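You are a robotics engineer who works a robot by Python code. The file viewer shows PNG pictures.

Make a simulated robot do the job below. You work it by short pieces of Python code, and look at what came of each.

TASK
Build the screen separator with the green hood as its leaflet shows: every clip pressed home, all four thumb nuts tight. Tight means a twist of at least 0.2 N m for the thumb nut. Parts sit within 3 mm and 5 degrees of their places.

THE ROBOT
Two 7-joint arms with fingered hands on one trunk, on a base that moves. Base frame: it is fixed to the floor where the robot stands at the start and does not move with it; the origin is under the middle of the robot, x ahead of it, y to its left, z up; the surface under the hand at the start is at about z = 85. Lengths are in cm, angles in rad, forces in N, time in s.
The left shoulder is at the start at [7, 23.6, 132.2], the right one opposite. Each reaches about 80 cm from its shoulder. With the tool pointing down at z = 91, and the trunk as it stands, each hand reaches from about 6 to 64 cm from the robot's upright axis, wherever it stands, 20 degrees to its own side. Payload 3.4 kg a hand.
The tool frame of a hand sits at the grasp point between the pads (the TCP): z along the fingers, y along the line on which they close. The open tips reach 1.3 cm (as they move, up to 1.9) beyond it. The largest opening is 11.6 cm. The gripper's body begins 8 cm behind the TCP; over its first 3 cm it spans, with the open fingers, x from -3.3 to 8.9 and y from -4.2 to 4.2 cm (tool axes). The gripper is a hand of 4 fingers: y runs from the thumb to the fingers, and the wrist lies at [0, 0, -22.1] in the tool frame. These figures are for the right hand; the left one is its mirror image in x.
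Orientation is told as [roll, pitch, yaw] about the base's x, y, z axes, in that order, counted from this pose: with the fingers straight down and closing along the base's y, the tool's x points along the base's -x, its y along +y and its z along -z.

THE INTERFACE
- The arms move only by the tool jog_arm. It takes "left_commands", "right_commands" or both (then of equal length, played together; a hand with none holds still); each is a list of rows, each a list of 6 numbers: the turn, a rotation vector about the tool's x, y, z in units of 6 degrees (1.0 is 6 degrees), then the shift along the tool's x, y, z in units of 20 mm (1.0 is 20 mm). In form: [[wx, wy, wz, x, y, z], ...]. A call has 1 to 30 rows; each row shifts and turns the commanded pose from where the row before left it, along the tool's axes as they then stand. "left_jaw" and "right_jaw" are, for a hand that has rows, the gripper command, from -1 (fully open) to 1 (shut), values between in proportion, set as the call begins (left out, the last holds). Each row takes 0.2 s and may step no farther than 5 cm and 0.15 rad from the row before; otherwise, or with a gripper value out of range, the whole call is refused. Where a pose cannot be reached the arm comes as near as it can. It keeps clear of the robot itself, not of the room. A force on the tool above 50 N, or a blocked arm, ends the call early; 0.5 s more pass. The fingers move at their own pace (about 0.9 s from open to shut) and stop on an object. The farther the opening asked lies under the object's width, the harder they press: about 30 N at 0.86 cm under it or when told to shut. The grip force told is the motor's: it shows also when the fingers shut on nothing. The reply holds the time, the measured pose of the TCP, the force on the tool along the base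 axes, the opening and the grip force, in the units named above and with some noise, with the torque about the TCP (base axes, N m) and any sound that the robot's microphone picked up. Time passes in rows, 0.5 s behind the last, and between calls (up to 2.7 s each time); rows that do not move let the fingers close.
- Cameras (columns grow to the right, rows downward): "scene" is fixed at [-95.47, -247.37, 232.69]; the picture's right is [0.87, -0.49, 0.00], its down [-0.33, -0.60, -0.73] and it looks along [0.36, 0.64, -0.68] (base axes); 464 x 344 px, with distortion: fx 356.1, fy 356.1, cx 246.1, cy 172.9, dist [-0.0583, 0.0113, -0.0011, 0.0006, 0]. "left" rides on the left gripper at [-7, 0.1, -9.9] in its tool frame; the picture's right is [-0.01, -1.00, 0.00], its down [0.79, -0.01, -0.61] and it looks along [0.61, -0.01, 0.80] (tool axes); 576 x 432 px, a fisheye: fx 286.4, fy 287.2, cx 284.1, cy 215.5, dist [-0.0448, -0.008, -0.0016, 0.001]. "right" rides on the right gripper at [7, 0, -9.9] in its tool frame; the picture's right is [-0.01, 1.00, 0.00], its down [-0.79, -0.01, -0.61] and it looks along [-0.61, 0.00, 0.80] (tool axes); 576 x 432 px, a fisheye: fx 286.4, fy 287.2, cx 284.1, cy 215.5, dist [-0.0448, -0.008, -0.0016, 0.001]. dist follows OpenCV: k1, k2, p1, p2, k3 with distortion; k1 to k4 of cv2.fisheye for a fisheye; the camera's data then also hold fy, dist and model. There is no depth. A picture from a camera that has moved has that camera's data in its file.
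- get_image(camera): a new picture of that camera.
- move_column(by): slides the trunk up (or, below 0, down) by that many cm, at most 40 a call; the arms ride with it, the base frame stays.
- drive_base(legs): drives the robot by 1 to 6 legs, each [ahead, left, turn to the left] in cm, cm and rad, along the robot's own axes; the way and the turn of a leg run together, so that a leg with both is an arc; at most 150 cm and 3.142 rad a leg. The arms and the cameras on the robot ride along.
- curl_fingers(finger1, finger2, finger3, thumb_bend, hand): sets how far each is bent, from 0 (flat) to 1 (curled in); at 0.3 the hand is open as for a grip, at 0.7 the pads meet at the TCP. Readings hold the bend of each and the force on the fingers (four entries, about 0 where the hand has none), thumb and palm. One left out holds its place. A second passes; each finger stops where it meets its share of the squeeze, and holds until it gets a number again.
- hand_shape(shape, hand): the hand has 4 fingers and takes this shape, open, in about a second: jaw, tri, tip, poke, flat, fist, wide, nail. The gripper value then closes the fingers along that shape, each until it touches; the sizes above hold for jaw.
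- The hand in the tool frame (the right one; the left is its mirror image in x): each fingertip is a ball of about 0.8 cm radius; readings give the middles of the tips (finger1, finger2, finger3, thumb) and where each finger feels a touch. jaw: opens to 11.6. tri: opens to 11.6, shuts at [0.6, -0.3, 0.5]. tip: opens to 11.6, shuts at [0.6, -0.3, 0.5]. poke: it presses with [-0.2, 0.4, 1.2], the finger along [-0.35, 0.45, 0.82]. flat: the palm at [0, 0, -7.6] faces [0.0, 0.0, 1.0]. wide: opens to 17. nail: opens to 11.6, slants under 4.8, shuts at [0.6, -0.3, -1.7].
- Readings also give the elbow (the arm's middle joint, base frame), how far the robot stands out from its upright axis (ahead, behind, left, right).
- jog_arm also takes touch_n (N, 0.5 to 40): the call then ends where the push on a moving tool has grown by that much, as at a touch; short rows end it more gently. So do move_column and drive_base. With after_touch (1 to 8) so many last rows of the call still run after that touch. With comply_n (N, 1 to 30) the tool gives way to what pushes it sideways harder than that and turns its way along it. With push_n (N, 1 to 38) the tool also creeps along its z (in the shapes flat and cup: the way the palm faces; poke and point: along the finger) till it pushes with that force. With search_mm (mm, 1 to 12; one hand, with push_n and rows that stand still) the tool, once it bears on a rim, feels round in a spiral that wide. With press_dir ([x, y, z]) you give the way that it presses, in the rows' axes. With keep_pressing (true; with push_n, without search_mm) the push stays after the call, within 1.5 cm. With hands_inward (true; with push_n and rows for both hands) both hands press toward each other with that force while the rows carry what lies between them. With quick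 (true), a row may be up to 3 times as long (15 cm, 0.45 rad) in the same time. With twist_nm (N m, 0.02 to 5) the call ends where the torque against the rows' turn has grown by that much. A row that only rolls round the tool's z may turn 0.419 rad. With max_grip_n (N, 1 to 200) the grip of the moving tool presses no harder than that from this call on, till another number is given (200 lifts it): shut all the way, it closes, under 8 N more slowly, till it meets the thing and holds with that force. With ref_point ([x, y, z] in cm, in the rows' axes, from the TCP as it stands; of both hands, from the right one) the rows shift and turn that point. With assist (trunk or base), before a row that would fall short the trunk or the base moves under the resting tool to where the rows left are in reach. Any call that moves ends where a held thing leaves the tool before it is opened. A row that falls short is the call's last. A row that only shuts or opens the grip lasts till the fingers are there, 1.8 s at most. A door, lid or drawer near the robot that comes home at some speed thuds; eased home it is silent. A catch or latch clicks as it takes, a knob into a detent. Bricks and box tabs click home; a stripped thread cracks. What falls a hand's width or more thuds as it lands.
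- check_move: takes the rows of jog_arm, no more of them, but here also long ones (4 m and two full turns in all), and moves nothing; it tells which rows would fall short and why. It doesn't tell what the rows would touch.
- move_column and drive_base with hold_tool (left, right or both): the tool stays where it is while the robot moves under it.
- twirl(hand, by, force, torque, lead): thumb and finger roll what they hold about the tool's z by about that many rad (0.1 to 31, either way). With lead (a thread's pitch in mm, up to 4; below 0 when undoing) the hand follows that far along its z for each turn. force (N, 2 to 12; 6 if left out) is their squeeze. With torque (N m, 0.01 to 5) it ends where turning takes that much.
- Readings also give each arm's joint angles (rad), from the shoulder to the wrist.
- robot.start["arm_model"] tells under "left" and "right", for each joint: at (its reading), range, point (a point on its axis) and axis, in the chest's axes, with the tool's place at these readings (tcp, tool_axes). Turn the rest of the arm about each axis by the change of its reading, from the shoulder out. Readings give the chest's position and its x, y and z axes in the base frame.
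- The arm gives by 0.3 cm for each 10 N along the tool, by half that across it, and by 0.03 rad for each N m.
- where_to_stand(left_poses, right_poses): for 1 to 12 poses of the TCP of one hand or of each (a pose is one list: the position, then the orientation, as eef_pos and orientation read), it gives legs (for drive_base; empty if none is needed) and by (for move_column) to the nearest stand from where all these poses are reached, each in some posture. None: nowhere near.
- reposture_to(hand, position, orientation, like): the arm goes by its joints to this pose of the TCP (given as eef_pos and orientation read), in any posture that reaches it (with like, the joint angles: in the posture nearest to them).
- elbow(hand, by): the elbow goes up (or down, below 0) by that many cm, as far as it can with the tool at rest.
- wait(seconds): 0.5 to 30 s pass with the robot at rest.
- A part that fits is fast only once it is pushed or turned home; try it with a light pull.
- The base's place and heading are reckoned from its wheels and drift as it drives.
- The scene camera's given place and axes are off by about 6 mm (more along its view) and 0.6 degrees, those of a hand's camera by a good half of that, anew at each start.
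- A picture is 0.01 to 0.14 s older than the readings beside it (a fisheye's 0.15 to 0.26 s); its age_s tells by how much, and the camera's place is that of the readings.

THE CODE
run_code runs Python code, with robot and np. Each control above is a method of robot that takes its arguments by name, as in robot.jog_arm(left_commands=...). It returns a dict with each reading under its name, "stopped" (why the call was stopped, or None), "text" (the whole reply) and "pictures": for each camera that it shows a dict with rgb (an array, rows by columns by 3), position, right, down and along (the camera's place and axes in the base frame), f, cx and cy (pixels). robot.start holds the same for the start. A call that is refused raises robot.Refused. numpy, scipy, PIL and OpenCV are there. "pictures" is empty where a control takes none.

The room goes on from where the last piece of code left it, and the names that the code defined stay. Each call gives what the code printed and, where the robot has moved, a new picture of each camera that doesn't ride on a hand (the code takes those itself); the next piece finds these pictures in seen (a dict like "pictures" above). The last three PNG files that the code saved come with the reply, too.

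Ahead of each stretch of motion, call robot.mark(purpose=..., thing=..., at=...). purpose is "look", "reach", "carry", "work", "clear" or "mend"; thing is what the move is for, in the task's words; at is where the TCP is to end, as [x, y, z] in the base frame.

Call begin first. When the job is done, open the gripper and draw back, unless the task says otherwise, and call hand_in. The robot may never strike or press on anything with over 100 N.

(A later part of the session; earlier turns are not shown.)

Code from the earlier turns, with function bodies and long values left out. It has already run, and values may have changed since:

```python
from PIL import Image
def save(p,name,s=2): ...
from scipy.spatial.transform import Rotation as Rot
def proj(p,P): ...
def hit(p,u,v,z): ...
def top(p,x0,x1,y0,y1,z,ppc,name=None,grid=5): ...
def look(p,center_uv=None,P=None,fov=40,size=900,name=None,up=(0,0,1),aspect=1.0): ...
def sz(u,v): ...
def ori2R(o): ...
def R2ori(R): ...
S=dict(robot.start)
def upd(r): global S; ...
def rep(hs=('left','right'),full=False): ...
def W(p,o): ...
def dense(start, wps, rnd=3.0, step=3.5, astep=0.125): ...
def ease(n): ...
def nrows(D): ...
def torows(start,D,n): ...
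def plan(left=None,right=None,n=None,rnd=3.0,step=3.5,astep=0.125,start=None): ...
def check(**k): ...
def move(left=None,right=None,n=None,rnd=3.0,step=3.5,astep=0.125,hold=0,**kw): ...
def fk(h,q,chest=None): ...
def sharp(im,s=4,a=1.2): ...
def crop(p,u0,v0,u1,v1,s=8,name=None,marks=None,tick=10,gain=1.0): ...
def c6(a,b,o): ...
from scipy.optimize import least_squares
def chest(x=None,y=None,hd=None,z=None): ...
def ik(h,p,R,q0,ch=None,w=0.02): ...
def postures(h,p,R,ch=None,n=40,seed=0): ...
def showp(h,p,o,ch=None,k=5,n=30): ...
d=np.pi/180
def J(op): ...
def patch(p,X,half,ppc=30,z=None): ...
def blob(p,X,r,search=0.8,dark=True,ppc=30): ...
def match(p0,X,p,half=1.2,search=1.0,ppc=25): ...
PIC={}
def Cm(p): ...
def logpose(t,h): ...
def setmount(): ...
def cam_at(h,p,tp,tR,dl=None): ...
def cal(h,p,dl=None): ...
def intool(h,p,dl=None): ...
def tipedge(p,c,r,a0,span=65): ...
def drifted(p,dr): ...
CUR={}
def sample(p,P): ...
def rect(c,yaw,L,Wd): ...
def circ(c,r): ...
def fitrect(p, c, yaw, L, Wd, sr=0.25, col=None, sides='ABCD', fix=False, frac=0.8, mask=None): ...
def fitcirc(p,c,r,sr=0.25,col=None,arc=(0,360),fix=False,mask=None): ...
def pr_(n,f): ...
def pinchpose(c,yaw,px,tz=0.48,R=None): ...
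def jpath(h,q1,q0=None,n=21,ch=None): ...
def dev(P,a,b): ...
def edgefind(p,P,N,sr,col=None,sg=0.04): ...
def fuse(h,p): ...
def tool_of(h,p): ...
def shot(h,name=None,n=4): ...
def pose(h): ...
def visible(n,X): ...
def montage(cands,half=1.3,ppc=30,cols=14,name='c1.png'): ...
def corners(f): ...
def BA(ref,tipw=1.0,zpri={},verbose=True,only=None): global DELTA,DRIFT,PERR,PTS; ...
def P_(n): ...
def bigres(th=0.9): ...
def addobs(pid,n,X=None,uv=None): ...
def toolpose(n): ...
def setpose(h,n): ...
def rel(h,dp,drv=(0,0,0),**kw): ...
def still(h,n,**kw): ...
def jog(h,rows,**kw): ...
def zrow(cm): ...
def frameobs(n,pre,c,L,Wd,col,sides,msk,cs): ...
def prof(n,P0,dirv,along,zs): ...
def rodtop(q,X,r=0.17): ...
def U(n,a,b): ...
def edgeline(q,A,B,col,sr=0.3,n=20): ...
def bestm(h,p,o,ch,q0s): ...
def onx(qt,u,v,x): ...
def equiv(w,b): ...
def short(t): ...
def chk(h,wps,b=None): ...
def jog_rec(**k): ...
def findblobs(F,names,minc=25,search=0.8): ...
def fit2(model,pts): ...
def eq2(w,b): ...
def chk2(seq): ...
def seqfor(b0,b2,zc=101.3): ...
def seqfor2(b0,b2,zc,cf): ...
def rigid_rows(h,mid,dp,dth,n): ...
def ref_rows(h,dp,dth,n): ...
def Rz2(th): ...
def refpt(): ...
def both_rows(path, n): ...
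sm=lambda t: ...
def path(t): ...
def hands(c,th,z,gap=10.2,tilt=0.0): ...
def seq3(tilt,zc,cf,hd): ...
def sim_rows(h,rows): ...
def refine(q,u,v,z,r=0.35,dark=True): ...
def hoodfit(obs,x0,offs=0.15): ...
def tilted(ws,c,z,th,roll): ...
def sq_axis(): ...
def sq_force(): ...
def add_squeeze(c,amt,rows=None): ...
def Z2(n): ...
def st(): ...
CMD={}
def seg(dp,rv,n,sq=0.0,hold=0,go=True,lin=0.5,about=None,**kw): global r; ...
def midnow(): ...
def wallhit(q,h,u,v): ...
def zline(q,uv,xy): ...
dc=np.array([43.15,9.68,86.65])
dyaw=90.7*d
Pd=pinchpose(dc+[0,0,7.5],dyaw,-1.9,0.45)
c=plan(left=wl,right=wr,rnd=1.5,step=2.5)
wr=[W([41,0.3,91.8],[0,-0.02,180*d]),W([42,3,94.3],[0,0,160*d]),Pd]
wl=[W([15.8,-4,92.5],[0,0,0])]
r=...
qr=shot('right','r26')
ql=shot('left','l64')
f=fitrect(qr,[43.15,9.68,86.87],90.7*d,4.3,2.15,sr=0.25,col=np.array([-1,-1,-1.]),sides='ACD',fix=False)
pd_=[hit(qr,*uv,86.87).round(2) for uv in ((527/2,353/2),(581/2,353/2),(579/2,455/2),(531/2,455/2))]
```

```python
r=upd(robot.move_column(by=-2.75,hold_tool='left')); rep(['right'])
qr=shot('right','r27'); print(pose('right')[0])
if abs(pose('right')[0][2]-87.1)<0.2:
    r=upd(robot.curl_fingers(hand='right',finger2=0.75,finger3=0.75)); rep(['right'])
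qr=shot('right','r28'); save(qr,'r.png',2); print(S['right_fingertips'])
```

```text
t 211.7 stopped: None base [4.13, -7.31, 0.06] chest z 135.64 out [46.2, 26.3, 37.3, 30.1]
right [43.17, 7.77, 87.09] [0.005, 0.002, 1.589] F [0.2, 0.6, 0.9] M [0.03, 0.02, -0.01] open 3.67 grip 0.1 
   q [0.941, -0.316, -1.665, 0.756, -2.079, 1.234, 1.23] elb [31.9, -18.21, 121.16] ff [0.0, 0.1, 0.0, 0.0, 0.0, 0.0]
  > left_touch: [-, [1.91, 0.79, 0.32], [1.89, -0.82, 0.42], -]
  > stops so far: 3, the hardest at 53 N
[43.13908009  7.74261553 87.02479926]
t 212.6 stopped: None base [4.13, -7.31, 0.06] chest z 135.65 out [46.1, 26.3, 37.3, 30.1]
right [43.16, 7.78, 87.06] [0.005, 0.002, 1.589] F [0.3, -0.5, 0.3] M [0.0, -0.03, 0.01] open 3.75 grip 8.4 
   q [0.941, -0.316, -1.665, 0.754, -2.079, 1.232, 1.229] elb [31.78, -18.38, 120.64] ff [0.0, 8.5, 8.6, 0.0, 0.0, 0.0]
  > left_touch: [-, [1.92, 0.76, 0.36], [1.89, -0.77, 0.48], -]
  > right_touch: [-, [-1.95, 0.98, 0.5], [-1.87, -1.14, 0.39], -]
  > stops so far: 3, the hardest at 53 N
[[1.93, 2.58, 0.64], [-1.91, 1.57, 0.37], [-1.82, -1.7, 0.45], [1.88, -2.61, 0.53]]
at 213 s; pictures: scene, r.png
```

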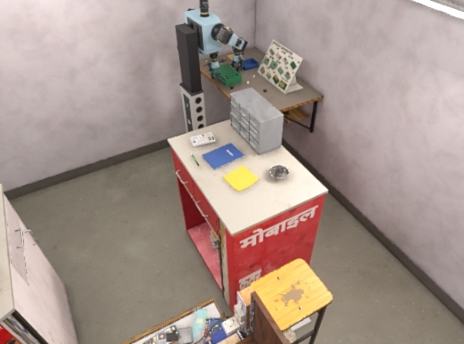

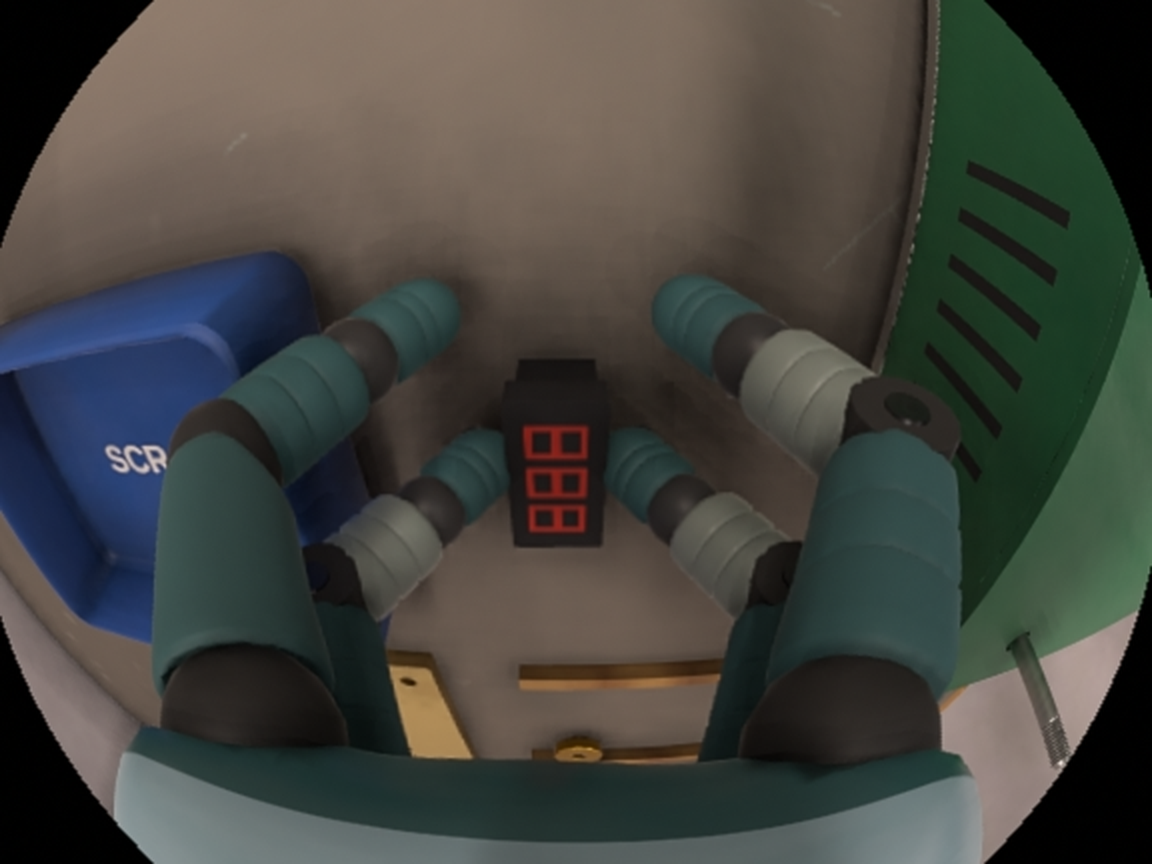

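```python
robot.mark(purpose='carry',thing='display',at=[32.9,-12.3,93.1])
wr=[W([43.1,7.3,91],[0,0,90*d]),W([41.5,0,95.5],[0,0,90*d]),W([39,-11.5,96.5],[0,0,90*d]),W([32.9,-12.3,94.9],[0,0,90*d])]
print(chk('right',wr))
r=move(right=wr,rnd=4,step=3.0,hold=2); rep(['right'])
qr=shot('right','r29'); save(qr,'r.png',2); crop(qr,230,130,330,290,6,'c1.png',gain=1.8);
```

```text
OK
t 216.3 stopped: None base [4.13, -7.31, 0.06] chest z 135.58 out [35.2, 26.3, 37.2, 42.7]
right [32.7, -12.26, 94.75] [-0.001, -0.002, 1.571] F [-0.1, 0.4, 0.0] M [-0.03, 0.02, -0.03] open 3.75 grip 7.9 
   q [0.998, 0.59, -1.714, 2.129, -2.227, 1.452, 1.672] elb [33.22, -42.24, 122.17] ff [0.0, 8.6, 8.5, 0.0, 0.0, 0.0]
  > left_touch: [-, [1.82, 0.75, 0.43], [1.91, -0.82, 0.37], -]
  > right_touch: [-, [-1.94, 1.06, 0.41], [-1.85, -1.15, 0.36], -]
  > right joints allow a turn about the tool's z of: [1.92, -5.061]
  > stops so far: 3, the hardest at 53 N
at 216 s; pictures: scene, r.png, c1.png
```

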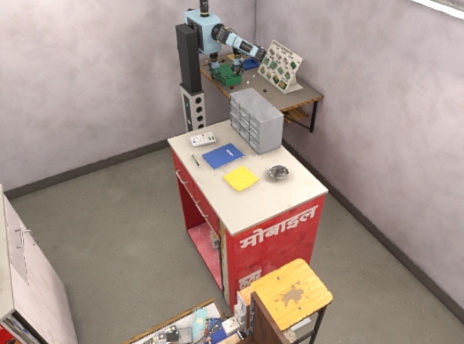

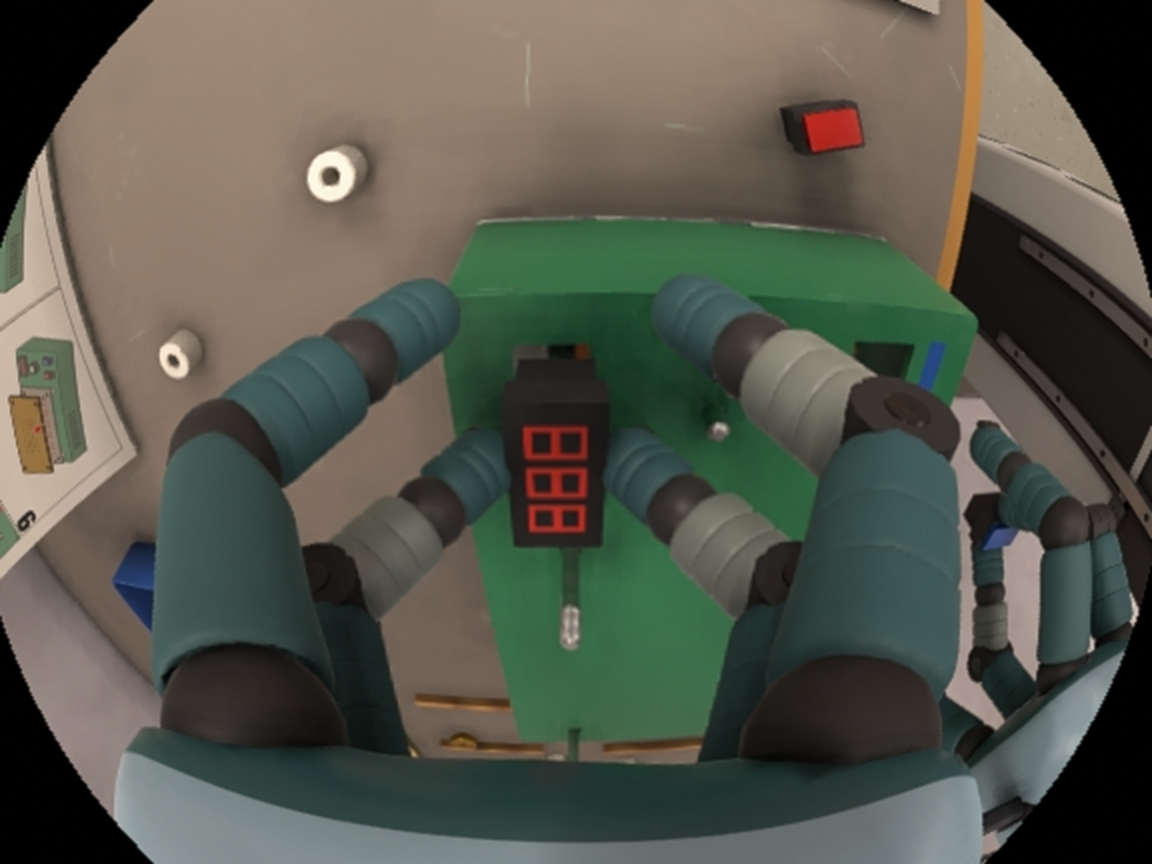

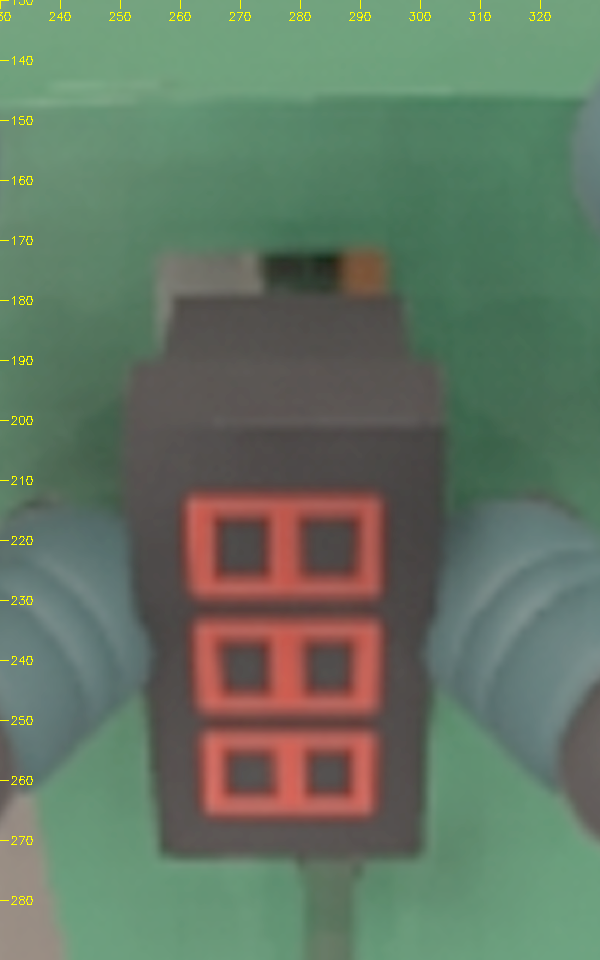

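```python
pt,Rt=pose('right'); print(pt,R2ori(Rt))
q28=P_('r28'); p28,R28=toolpose('r28')
for z in (91.8,91.9,92.0,92.1):
    s=[hit(qr,*uv,z).round(2) for uv in ((256.2,171.9),(294.7,171.4))]
    print(z,'slot',s,'edge+x',hit(qr,450/2,395/2,z)[0].round(2),hit(qr,500/2,650/2,z)[0].round(2),'edge-x',hit(qr,977/2,325/2,z)[0].round(2),hit(qr,960/2,385/2,z)[0].round(2),'end',hit(qr,255,146.9,z)[1].round(2),hit(qr,320,146.3,z)[1].round(2))
print('wall foot',hit(qr,478/2,224/2,85.95).round(2),hit(qr,884/2,240/2,85.95).round(2),hit(qr,600/2,219/2,85.95).round(2))
zb=pt[2]-(p28[2]-85.05)
print('bottom',[hit(qr,*uv,zb).round(2) for uv in ((259.2,179.2),(297,179.0))])
print('top',[hit(qr,*uv,zb+1.83).round(2) for uv in ((250.3,201),(304.5,200.8),(300.7,272.8),(256.8,273))])
print('r28',[hit(q28,*uv,85.05).round(2) for uv in ((259.2,179.6),(297.5,179.4))])
print('shaft',hit(qr,712/2,408/2,92.0).round(2), 'tip',zline(qr,(718/2,431/2),(28.55,-10.4)).round(2))
crop(qr,335,185,385,235,16,'c1.png',gain=1.6);
```

```text
[ 32.68333496 -12.18456737  94.74745419] [-0.00273044 -0.00205248  1.57072809]
91.8 slot [array([ 33.82, -11.99,  91.8 ]), array([ 31.93, -11.99,  91.8 ])] edge+x 35.58 35.47 edge-x 20.41 20.27 end -13.34 -13.35
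91.9 slot [array([ 33.81, -12.04,  91.9 ]), array([ 31.93, -12.04,  91.9 ])] edge+x 35.55 35.45 edge-x 20.51 20.37 end -13.38 -13.39
92.0 slot [array([ 33.79, -12.1 ,  92.  ]), array([ 31.94, -12.1 ,  92.  ])] edge+x 35.53 35.42 edge-x 20.6 20.47 end -13.42 -13.43
92.1 slot [array([ 33.78, -12.15,  92.1 ]), array([ 31.94, -12.15,  92.1 ])] edge+x 35.5 35.39 edge-x 20.7 20.57 end -13.47 -13.48
wall foot [ 35.42 -13.37  85.95] [ 20.88 -13.49  85.95] [ 31.42 -13.44  85.95]
bottom [array([ 33.58, -12.15,  92.8 ]), array([ 31.85, -12.14,  92.8 ])]
top [array([ 33.8 , -12.21,  94.63]), array([ 31.61, -12.2 ,  94.63]), array([31.65, -7.82, 94.63]), array([33.86, -7.81, 94.63])]
r28 [array([44.01,  7.81, 85.05]), array([42.26,  7.79, 85.05])]
shaft [ 28.65 -10.17  92.  ] tip [ 28.76 -10.31  93.18]
at 216 s; pictures: c1.png
```

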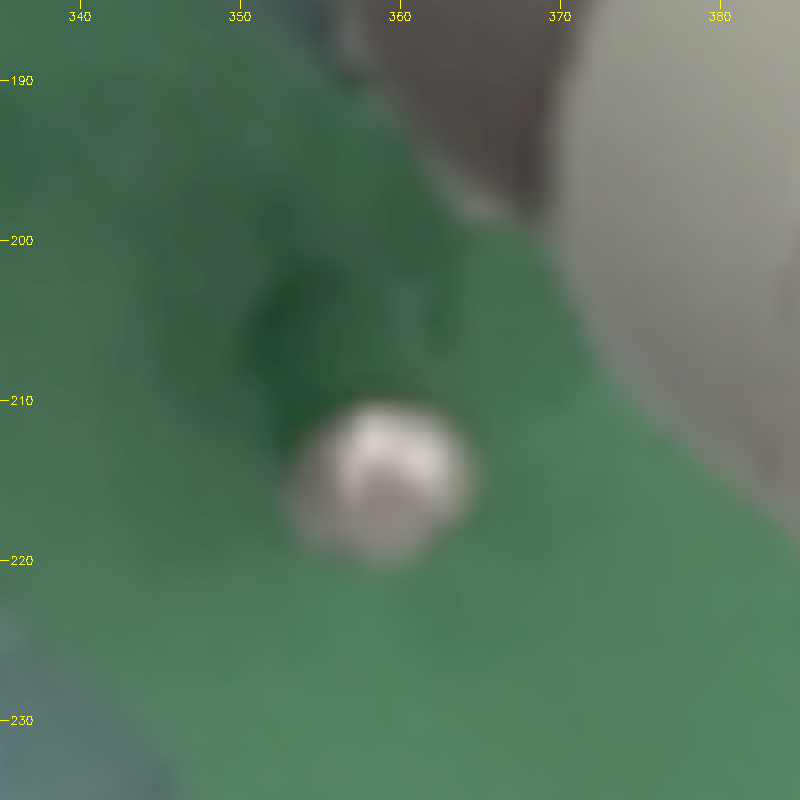

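```python
def nudge(h,dp,dyaw=0,about=None,n=2,hold=2,**kw):
    p,R=pose(h); o=p if about is None else p+R@np.array(about,float); Q=Rot.from_euler('z',dyaw).as_matrix()
    return move(**{h:[(o+Q@(p-o)+np.array(dp,float),Q@R)]},n=n,hold=hold,**kw)
r=nudge('right',[0.135,0.1,-0.6],1.0*d,about=[-2,0,0]); rep(['right'])
qr=shot('right','r30'); crop(qr,245,160,315,215,14,'c1.png',gain=1.8); print(pose('right')[0])
```

```text
t 217.2 stopped: None base [4.13, -7.31, 0.06] chest z 135.58 out [35.3, 26.3, 37.2, 42.5]
right [32.81, -12.05, 94.2] [0.003, -0.001, 1.584] F [-0.2, 0.0, -0.8] M [0.0, 0.0, -0.01] open 3.75 grip 9.0 
   q [0.993, 0.583, -1.719, 2.108, -2.231, 1.44, 1.651] elb [33.12, -41.97, 122.03] ff [0.1, 8.5, 8.4, 0.1, 0.0, 0.0]
  > left_touch: [-, [1.87, 0.78, 0.35], [1.91, -0.8, 0.42], -]
  > right_touch: [-, [-1.85, 0.99, 0.42], [-1.85, -1.17, 0.45], -]
  > right joints allow a turn about the tool's z of: [1.92, -5.061]
  > stops so far: 3, the hardest at 53 N
[ 32.82469192 -12.10920165  94.23265613]
at 217 s; pictures: scene, c1.png
```

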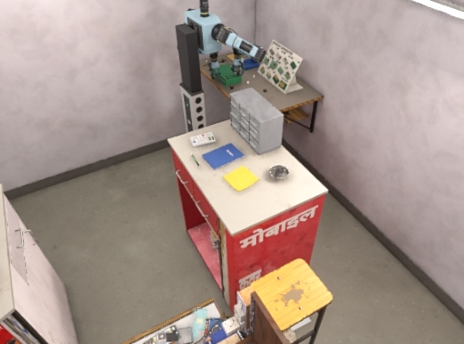

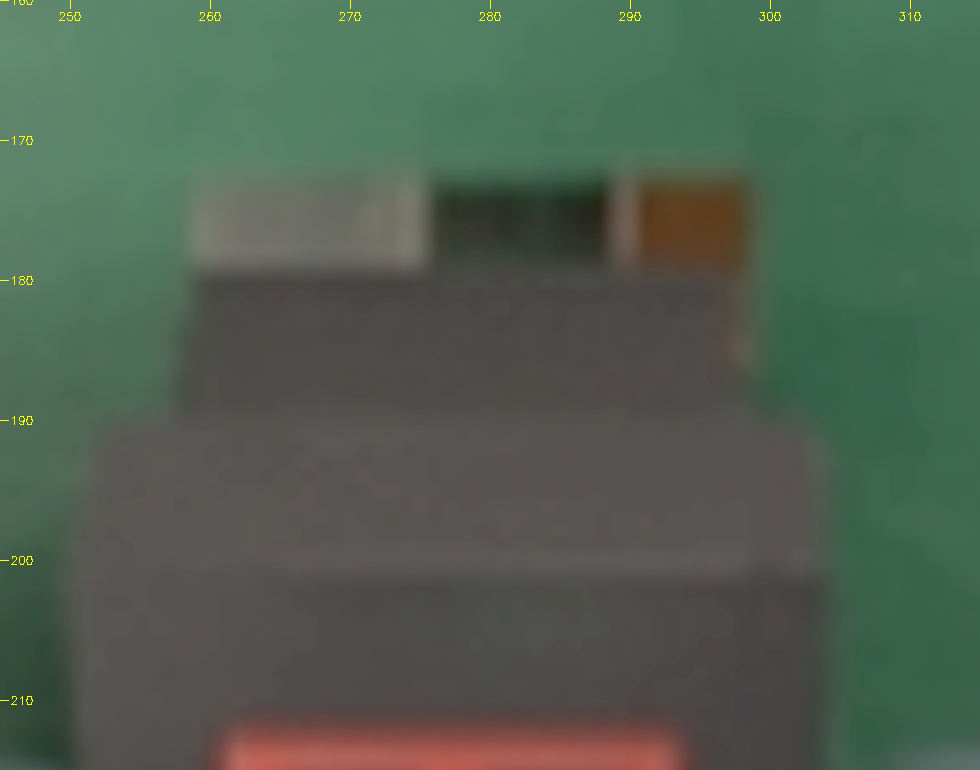

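```python
pt,Rt=pose('right'); zb=pt[2]-1.975
print([hit(qr,*uv,91.98).round(3) for uv in ((258.7,172.7),(298.8,172.6))]); print([hit(qr,*uv,zb).round(3) for uv in ((259.0,179.2),(297,179.0))])
```

```text
[array([ 33.756, -12.237,  91.98 ]), array([ 31.896, -12.245,  91.98 ])]
[array([ 33.729, -12.048,  92.258]), array([ 31.985, -12.062,  92.258])]
at 217 s; pictures: none, as the robot has not moved
```

```python
pt,Rt=pose('right'); z0=pt[2]
def rowof(h,dp): 
    R=pose(h)[1]; return [0,0,0]+list(R.T@np.array(dp,float)/2)
rows=[rowof('right',[-0.03,-0.125,-0.02]),rowof('right',[0,0,-0.1])]+[rowof('right',[0,0,-0.15])]*3+[rowof('right',[0,0,-0.25])]*2
r=jog('right',rows,touch_n=3); rep(['right'])
qr=shot('right','r31'); crop(qr,230,150,330,290,7,'c1.png',gain=1.8); print(pose('right')[0],z0)
```

```text
t 219.0 stopped: stopped in row 6 (right hand): the force on the tool changed by as much as was asked; the commanded pose now lies on the row's line, as far along as the tool got base [4.13, -7.31, 0.06] chest z 135.58 out [35.2, 26.3, 37.1, 42.7]
right [33.07, -12.2, 94.0] [0.0, -0.002, 1.585] F [0.2, -0.7, 1.1] M [0.0, -0.02, 0.0] open 3.75 grip 9.8 
   q [0.991, 0.59, -1.721, 2.105, -2.234, 1.433, 1.642] elb [33.15, -42.18, 122.19] ff [0.0, 9.4, 9.4, 0.0, 0.0, 0.1]
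  > left_touch: [-, [1.94, 0.83, 0.42], [1.92, -0.83, 0.35], -]
  > right_touch: [-, [-1.96, 1.08, 0.42], [-1.83, -1.12, 0.46], -]
  > right joints allow a turn about the tool's z of: [1.92, -5.061]
  > stops so far: 3, the hardest at 53 N
  > stopped in row 6 (right hand): the force on the tool changed by as much as was asked; the commanded pose now lies on the row's line, as far along as the tool got
[ 33.09246087 -12.23383926  93.99289517] 94.23265612713087
at 219 s; pictures: scene, c1.png
```

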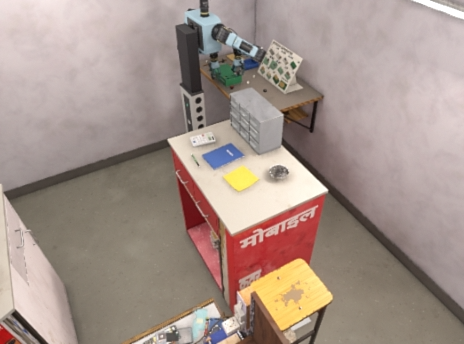

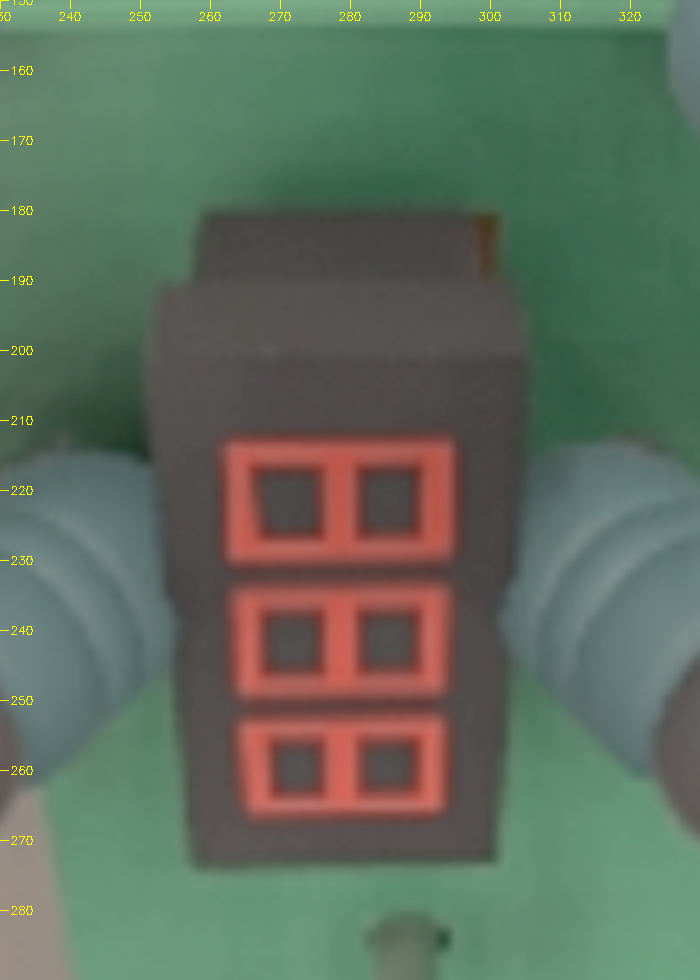

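```python
r=jog('right',[rowof('right',[-0.12,0.08,0.02])]+[[0]*6]*2); rep(['right'])
qr=shot('right','r32'); crop(qr,245,160,315,215,14,'c1.png',gain=1.8); print(pose('right')[0])
```

```text
t 219.6 stopped: None base [4.13, -7.31, 0.06] chest z 135.58 out [35.2, 26.3, 37.2, 42.6]
right [32.84, -12.16, 94.04] [0.0, -0.001, 1.585] F [-0.1, -0.1, 0.7] M [-0.01, 0.03, 0.0] open 3.75 grip 9.0 
   q [0.991, 0.586, -1.721, 2.105, -2.234, 1.436, 1.646] elb [33.3, -42.01, 122.33] ff [0.0, 9.1, 9.1, 0.1, 0.1, 0.1]
  > left_touch: [-, [1.87, 0.81, 0.38], [1.97, -0.74, 0.44], -]
  > right_touch: [-, [-1.79, 1.06, 0.38], [-1.93, -1.04, 0.4], -]
  > right joints allow a turn about the tool's z of: [1.92, -5.061]
  > stops so far: 3, the hardest at 53 N
[ 32.86447703 -12.18309369  94.06995237]
at 220 s; pictures: scene, c1.png
```

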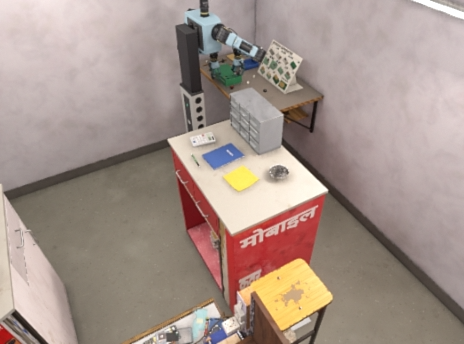

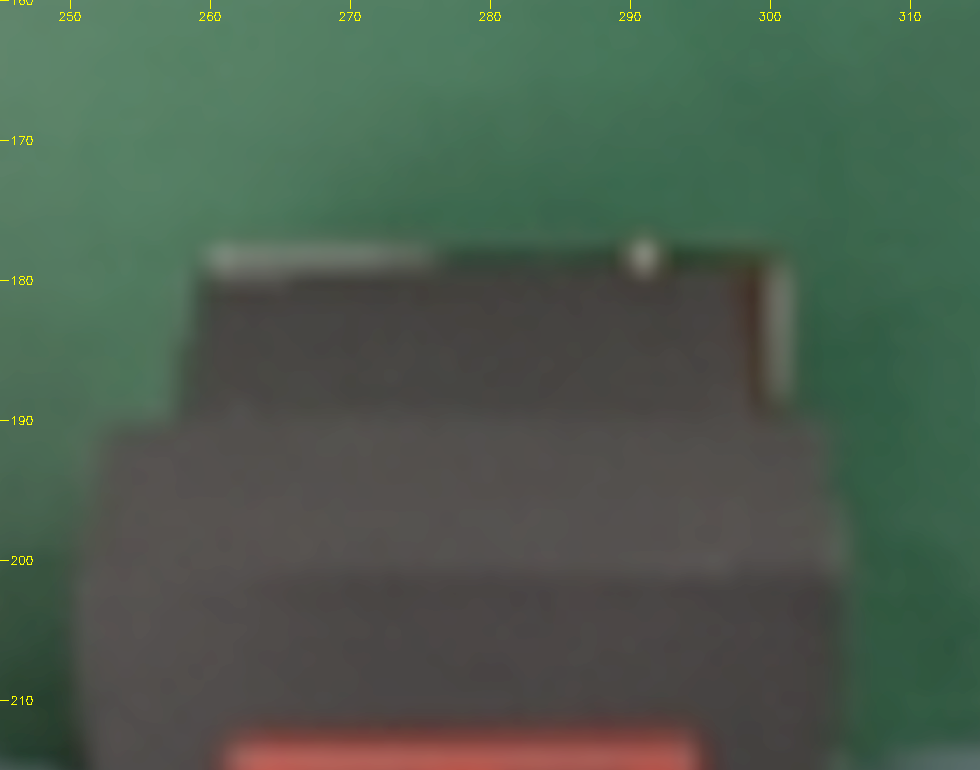

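```python
rows=[rowof('right',[-0.12,-0.01,0.0]),rowof('right',[0,0,-0.04])]+[rowof('right',[0,0,-0.1])]*2+[rowof('right',[0,0,-0.2])]*3
r=jog('right',rows,touch_n=3); rep(['right'])
qr=shot('right','r33'); crop(qr,230,150,330,290,7,'c1.png',gain=1.8); print(pose('right')[0])
```

```text
t 221.3 stopped: stopped in row 6 (right hand): the force on the tool changed by as much as was asked; the commanded pose now lies on the row's line, as far along as the tool got base [4.13, -7.31, 0.06] chest z 135.58 out [35.1, 26.3, 37.2, 42.6]
right [32.72, -12.06, 93.87] [0.0, -0.001, 1.585] F [0.2, -0.2, -0.4] M [0.04, 0.01, 0.02] open 3.75 grip 9.5 
   q [0.986, 0.586, -1.723, 2.107, -2.239, 1.436, 1.648] elb [33.12, -42.26, 121.77] ff [0.0, 9.5, 9.5, 0.0, 0.0, 0.0]
  > left_touch: [-, [1.87, 0.77, 0.32], [1.87, -0.81, 0.44], -]
  > right_touch: [-, [-1.91, 1.0, 0.38], [-1.92, -1.19, 0.43], -]
  > right joints allow a turn about the tool's z of: [1.92, -5.061]
  > stops so far: 3, the hardest at 53 N
  > stopped in row 6 (right hand): the force on the tool changed by as much as was asked; the commanded pose now lies on the row's line, as far along as the tool got
[ 32.7576515  -12.1358269   93.91656011]
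at 221 s; pictures: scene, c1.png
```

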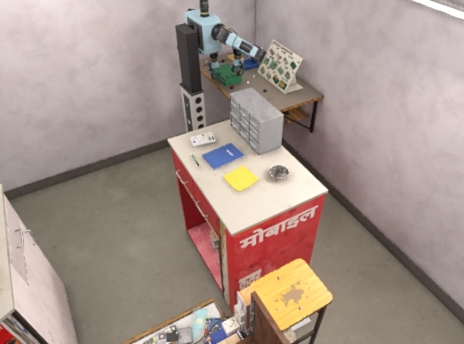

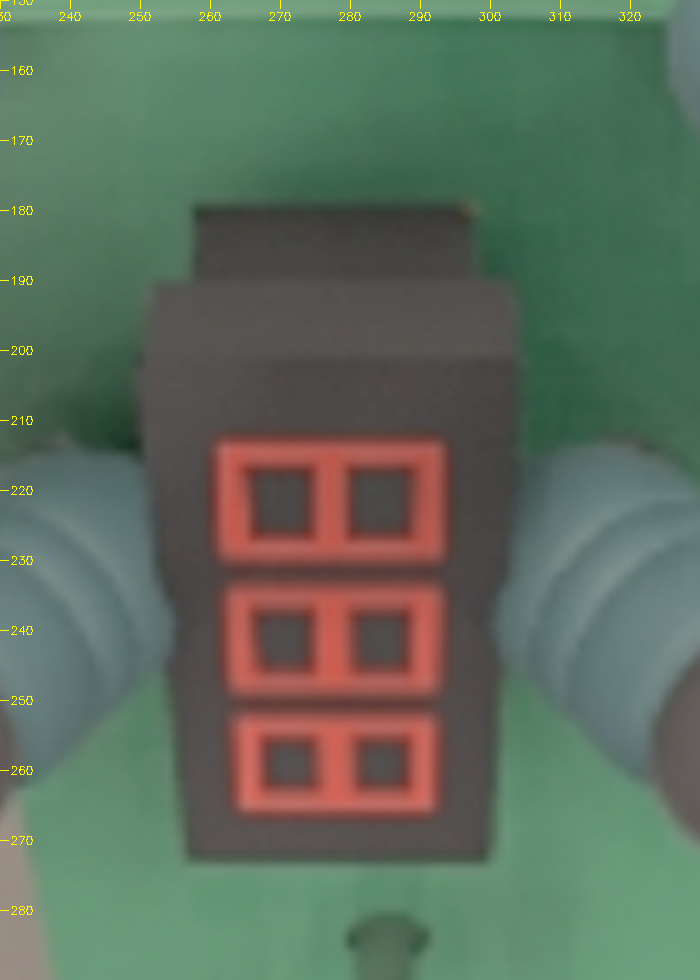

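```python
robot.mark(purpose='work',thing='display',at=[32.8,-12.1,93.1])
r=still('right',7,push_n=5); rep(['right']); print(r.get('right_mean force'),r.get('heard'))
qr=shot('right','r34'); crop(qr,230,150,330,290,7,'c1.png',gain=1.8); print(pose('right')[0])
```

```text
t 223.1 stopped: None base [4.13, -7.31, 0.06] chest z 135.72 out [35.1, 26.3, 37.1, 42.7]
right [32.8, -12.27, 93.56] [0.0, -0.002, 1.585] F [-0.3, -2.7, 4.3] M [0.1, -0.02, 0.03] open 3.75 grip 10.1 
   q [0.981, 0.588, -1.726, 2.1, -2.246, 1.426, 1.644] elb [32.97, -42.15, 121.76] ff [0.0, 9.6, 10.2, 0.0, 0.0, 0.0]
  > left_touch: [-, [1.87, 0.74, 0.4], [1.92, -0.84, 0.39], -]
  > right_touch: [-, [-1.88, 1.0, 0.37], [-1.88, -1.17, 0.35], -]
  > right joints allow a turn about the tool's z of: [1.92, -5.061]
  > stops so far: 3, the hardest at 53 N
[0.54, -1.76, 2.61] None
[ 32.84862788 -12.28854438  93.5766221 ]
at 223 s; pictures: scene, c1.png
```

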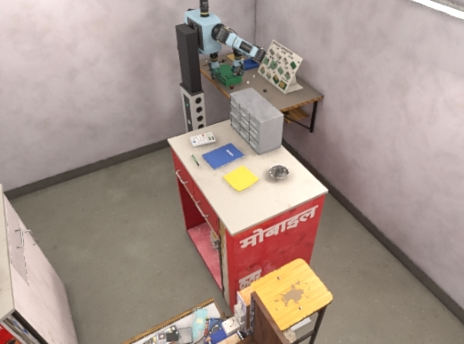

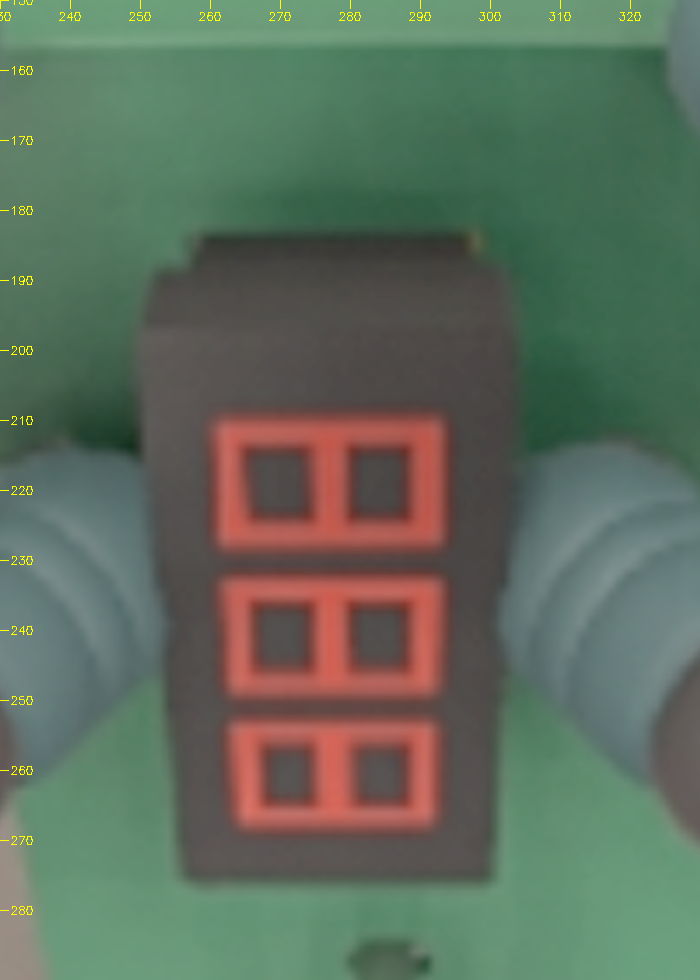

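```python
def facefit(q,uvs,L,Wd,x0):
    M=np.array([[Wd/2,-L/2,0],[-Wd/2,-L/2,0],[-Wd/2,L/2,0],[Wd/2,L/2,0]])
    def f(x):
        R=Rot.from_euler('xyz',[x[3],0,x[4]]).as_matrix(); return (proj(q,x[:3]+M@R.T)-np.array(uvs)).ravel()
    s=least_squares(f,x0); return s.x,s.fun
for n,uvs in (('r29',[(250.3,201),(304.5,200.8),(300.7,272.8),(256.8,273)]),('r33',[(249.8,201.2),(304.3,201),(300,272.8),(256.6,273)]),('r34',[(249.9,196.9),(304,196.7),(300.8,276),(255.6,276.3)])):
    q=P_(n); x,e=facefit(q,uvs,4.4,2.2,[32.8,-10,94,0,0]); print(n,x[:3].round(2),(x[3:]/d).round(1),e.round(1),'tcp',toolpose(n)[0].round(2))
print('slot near',hit(qr,257.5,183.3,91.98).round(2),hit(qr,299,183.2,91.98).round(2),'hood end',hit(qr,278,156.8,91.98).round(2))
# slot length from older pictures of the hood
q48=P_('r11'); q17=P_('r17')
for n in PIC:
    if n[0]=='r': print(n,PIC[n][1],toolpose(n)[0].round(0),end='; ')
```

```text
r29 [ 32.73 -10.    94.62] [-0.1 -0.5] [-0.1 -0.1  0.   0.1 -0.1  0.2  0.2 -0.2] tcp [ 32.68 -12.18  94.75]
r33 [32.79 -9.95 93.79] [-0.3  0.2] [-0.  -0.1 -0.1  0.1  0.1  0.2  0.  -0.2] tcp [ 32.76 -12.14  93.92]
r34 [ 32.88 -10.25  93.58] [5.8 0.3] [-0.2 -0.1  0.1  0.1 -0.2  0.3  0.4 -0.2] tcp [ 32.85 -12.29  93.58]
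slot near [ 33.8  -12.23  91.98] [ 31.94 -12.25  91.98] hood end [ 32.87 -13.55  91.98]
r0 0 [ 37. -19. 114.]; r1 1 [ 40. -25. 114.]; r2 1 [ 51. -25. 106.]; r3 2 [ 45. -37. 100.]; r4 2 [ 36. -44. 115.]; r5 2 [ 36. -44. 121.]; r6 3 [ 36. -43. 121.]; r7 4 [ 41. -49.  98.]; r8 4 [ 42. -50.  92.]; r9 4 [ 42. -59.  97.]; r10 4 [ 42. -59.  97.]; r11 5 [ 42. -55.  97.]; r12 5 [ 42. -54.  90.]; r13 5 [ 42. -54.  90.]; r14 5 [ 42. -54.  92.]; r15 5 [ 42. -54. 100.]; r16 5 [ 35. -13. 103.]; r17 5 [ 43. -48.  96.]; r18 5 [ 42. -47.  89.]; r19 5 [ 41. -47.  92.]; r20 5 [ 41. -41.  92.]; r21 5 [ 40. -34. 101.]; r22 5 [ 39. -18. 101.]; r23 6 [ 40.  -0. 101.]; r24 6 [38. -1. 95.]; r25 6 [38. -1. 90.]; r26 6 [43.  8. 90.]; r27 6 [43.  8. 87.]; r28 6 [43.  8. 87.]; r29 6 [ 33. -12.  95.]; r30 6 [ 33. -12.  94.]; r31 6 [ 33. -12.  94.]; r32 6 [ 33. -12.  94.]; r33 6 [ 33. -12.  94.]; r34 6 [ 33. -12.  94.];
at 223 s; pictures: none, as the robot has not moved
```

```python
ims=[]
for n in ('r4','r5','r6','r7'):
    q=P_(n); im=top(q,24,38,-58,-44,90.96,40,None,grid=2); ims.append(im)
Image.fromarray(np.vstack([np.hstack(ims[:2]),np.hstack(ims[2:])])).save('t1.png')
for n in PIC:
    if n[0]=='l':
        q=P_(n); uv=proj(q,np.array([[43.2,9.6,86.5]]))[0]; dist=np.linalg.norm(q['position']-[43.2,9.6,86.5])
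        if 0<uv[0]<576 and 0<uv[1]<340 and dist<30: print(n,PIC[n][1],uv.round(0),round(dist,1),q['position'].round(0))
```

```text
l9 2 [318. 181.] 29.4 [ 46.  -6. 112.]
l27 2 [292. 285.] 26.8 [ 44. -11. 103.]
l28 2 [294. 334.] 23.8 [ 44. -11.  98.]
l29 2 [295. 334.] 23.7 [ 44. -11.  98.]
l30 2 [295. 334.] 23.7 [ 44. -11.  98.]
l31 2 [310. 332.] 24.1 [ 46. -11.  98.]
l32 2 [109. 235.] 26.5 [ 28.  -5. 102.]
l33 2 [102. 262.] 26.2 [ 28.  -6. 100.]
l34 2 [101. 267.] 26.0 [ 28.  -6. 100.]
l35 2 [ 98. 274.] 25.5 [28. -6. 99.]
l38 2 [ 92. 202.] 23.8 [ 28.  -1. 102.]
l39 2 [ 76. 222.] 22.9 [ 28.  -1. 100.]
l40 2 [ 69. 231.] 22.2 [28. -1. 98.]
at 223 s; pictures: t1.png
```

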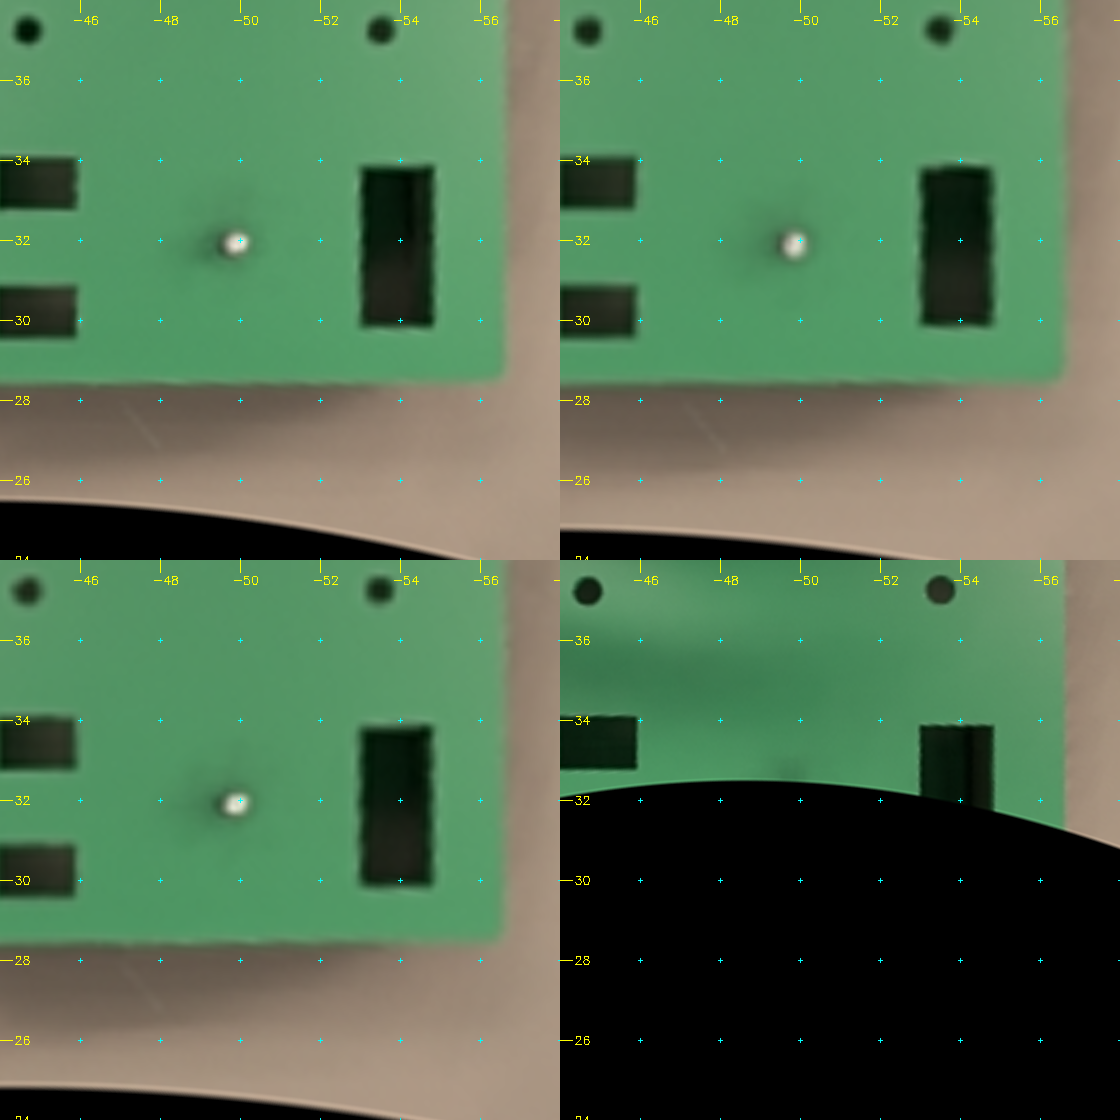

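```python
def box(c,L,Wd,z0,z1):
    out=[]
    for z in (z0,z1): out.append(np.array([[c[0]+a*Wd/2,c[1]+b*L/2,z] for a,b in ((1,1),(1,-1),(-1,-1),(-1,1),(1,1))]))
    return out
ims=[]
for n in ('l40','l35','l28','l9'):
    q=P_(n); uv=proj(q,np.array([[43.2,9.6,86.0]]))[0]
    ims.append(crop(q,uv[0]-28,uv[1]-28,uv[0]+28,uv[1]+28,10,None,gain=2.0)[:550,:550])
Image.fromarray(np.vstack([np.hstack(ims[:2]),np.hstack(ims[2:])])).save('t1.png')
crop(qr,245,172,310,205,16,'c1.png',gain=2.2); crop(P_('r33'),245,172,310,205,16,'c2.png',gain=2.2);
```

```text
at 223 s; pictures: t1.png, c1.png, c2.png
```

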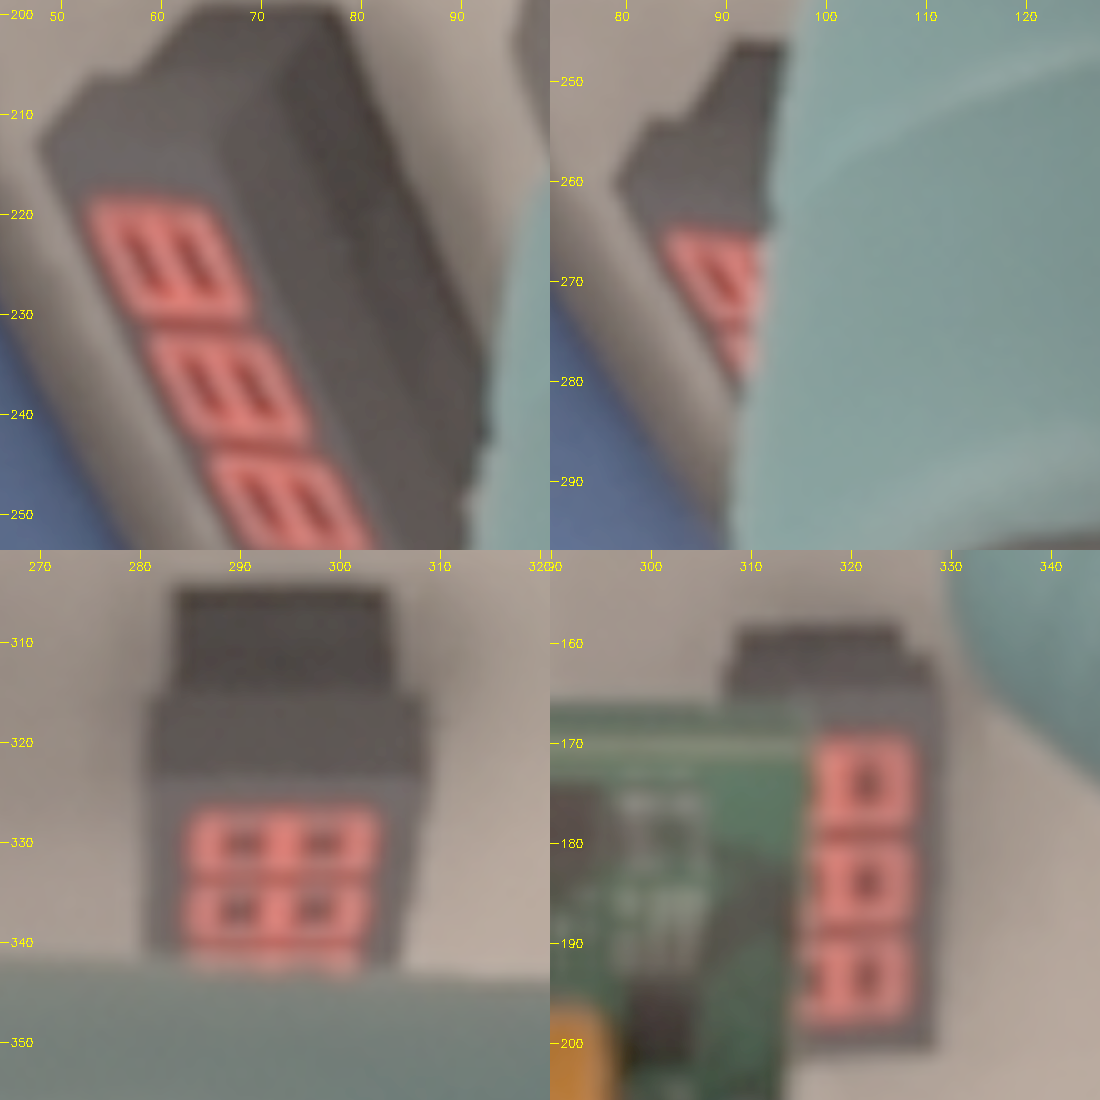

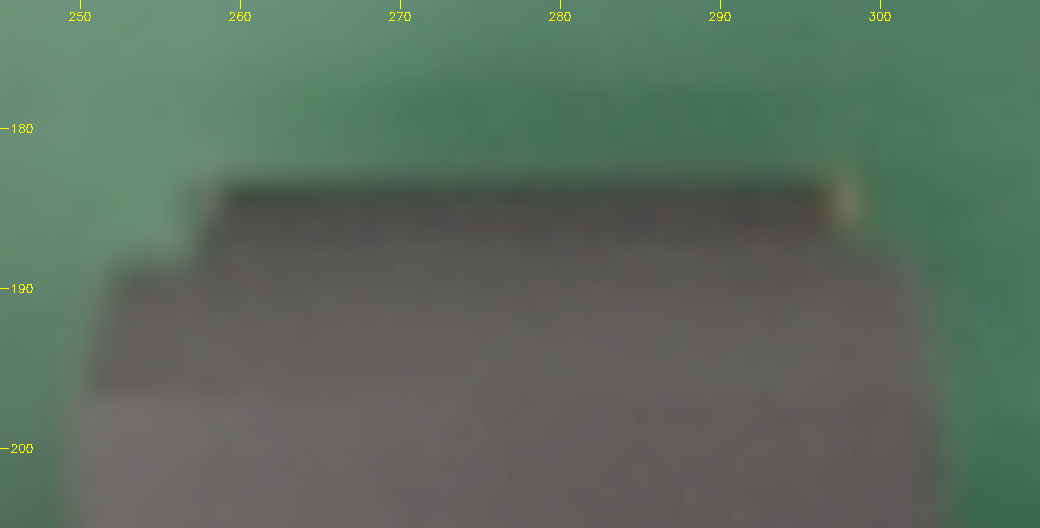

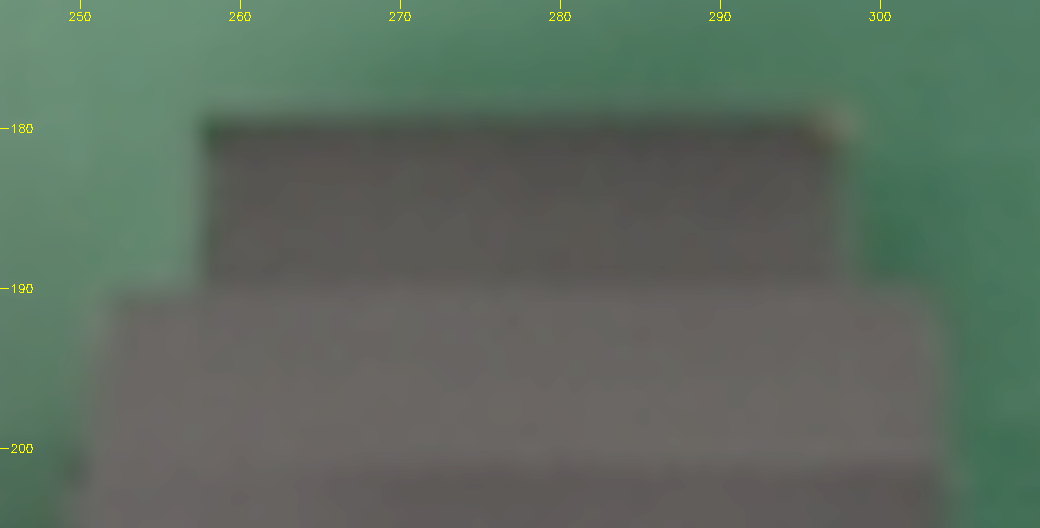

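```python
for n,hole,near,uvs in (('r33',(285.3,284.3),((257.3,179.0),(298.7,178.8)),[(249.8,201.2),(304.3,201),(300,272.8),(256.6,273)]),('r34',(285.5,287.7),((256.7,183.3),(298.8,183.2)),[(249.9,196.9),(304,196.7),(300.8,276),(255.6,276.3)])):
    q=P_(n); A=hit(q,*hole,91.98); s=[hit(q,*uv,91.98) for uv in near]; sc=(s[0]+s[1])/2
    x,e=facefit(q,uvs,4.36,2.18,[32.8,-10,94,0,0])
    print(n,'holeA',A.round(2),'slot near',sc.round(2),'disp',x[:3].round(2),(x[3:]/d).round(2))
    g=np.array([-1,1,-1.])
    # hood edges
    for nm,A_,B_ in (('+x edge',[35.5,-4,91.98],[35.45,6,91.98]),('end',[30,-13.5,91.98],[22,-13.55,91.98])):
        try: print('  ',nm,edgeline(q,np.array(A_),np.array(B_),g))
        except Exception as ex: print(ex)
top(P_('r34'),19,37,-15,13,91.98,36,'t1.png',grid=2); save(qr,'r.png',2)
```

```text
r33 holeA [32.4  -4.58 91.98] slot near [ 32.79 -12.12  91.98] disp [ 32.79 -10.03  93.88] [-0.35  0.23]
   +x edge (array([35.51551984, -3.9999224 , 91.98      ]), array([35.46407305,  6.00007037, 91.98      ]), np.float64(90.2947660468574))
   end (array([ 30.00053326, -13.58532093,  91.98      ]), array([ 22.00039076, -13.61252228,  91.98      ]), np.float64(-179.8051889044033))
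r34 holeA [32.48 -4.81 91.98] slot near [ 32.89 -12.24  91.98] disp [ 32.88 -10.32  93.66] [5.78 0.33]
   +x edge (array([35.5734246 , -3.99963288, 91.98      ]), array([35.51034685,  6.00030173, 91.98      ]), np.float64(90.3614064579075))
   end (array([ 30.00162301, -13.7596821 ,  91.98      ]), array([ 21.99910793, -13.40726959,  91.98      ]), np.float64(177.4784537441973))
at 223 s; pictures: t1.png, r.png
```

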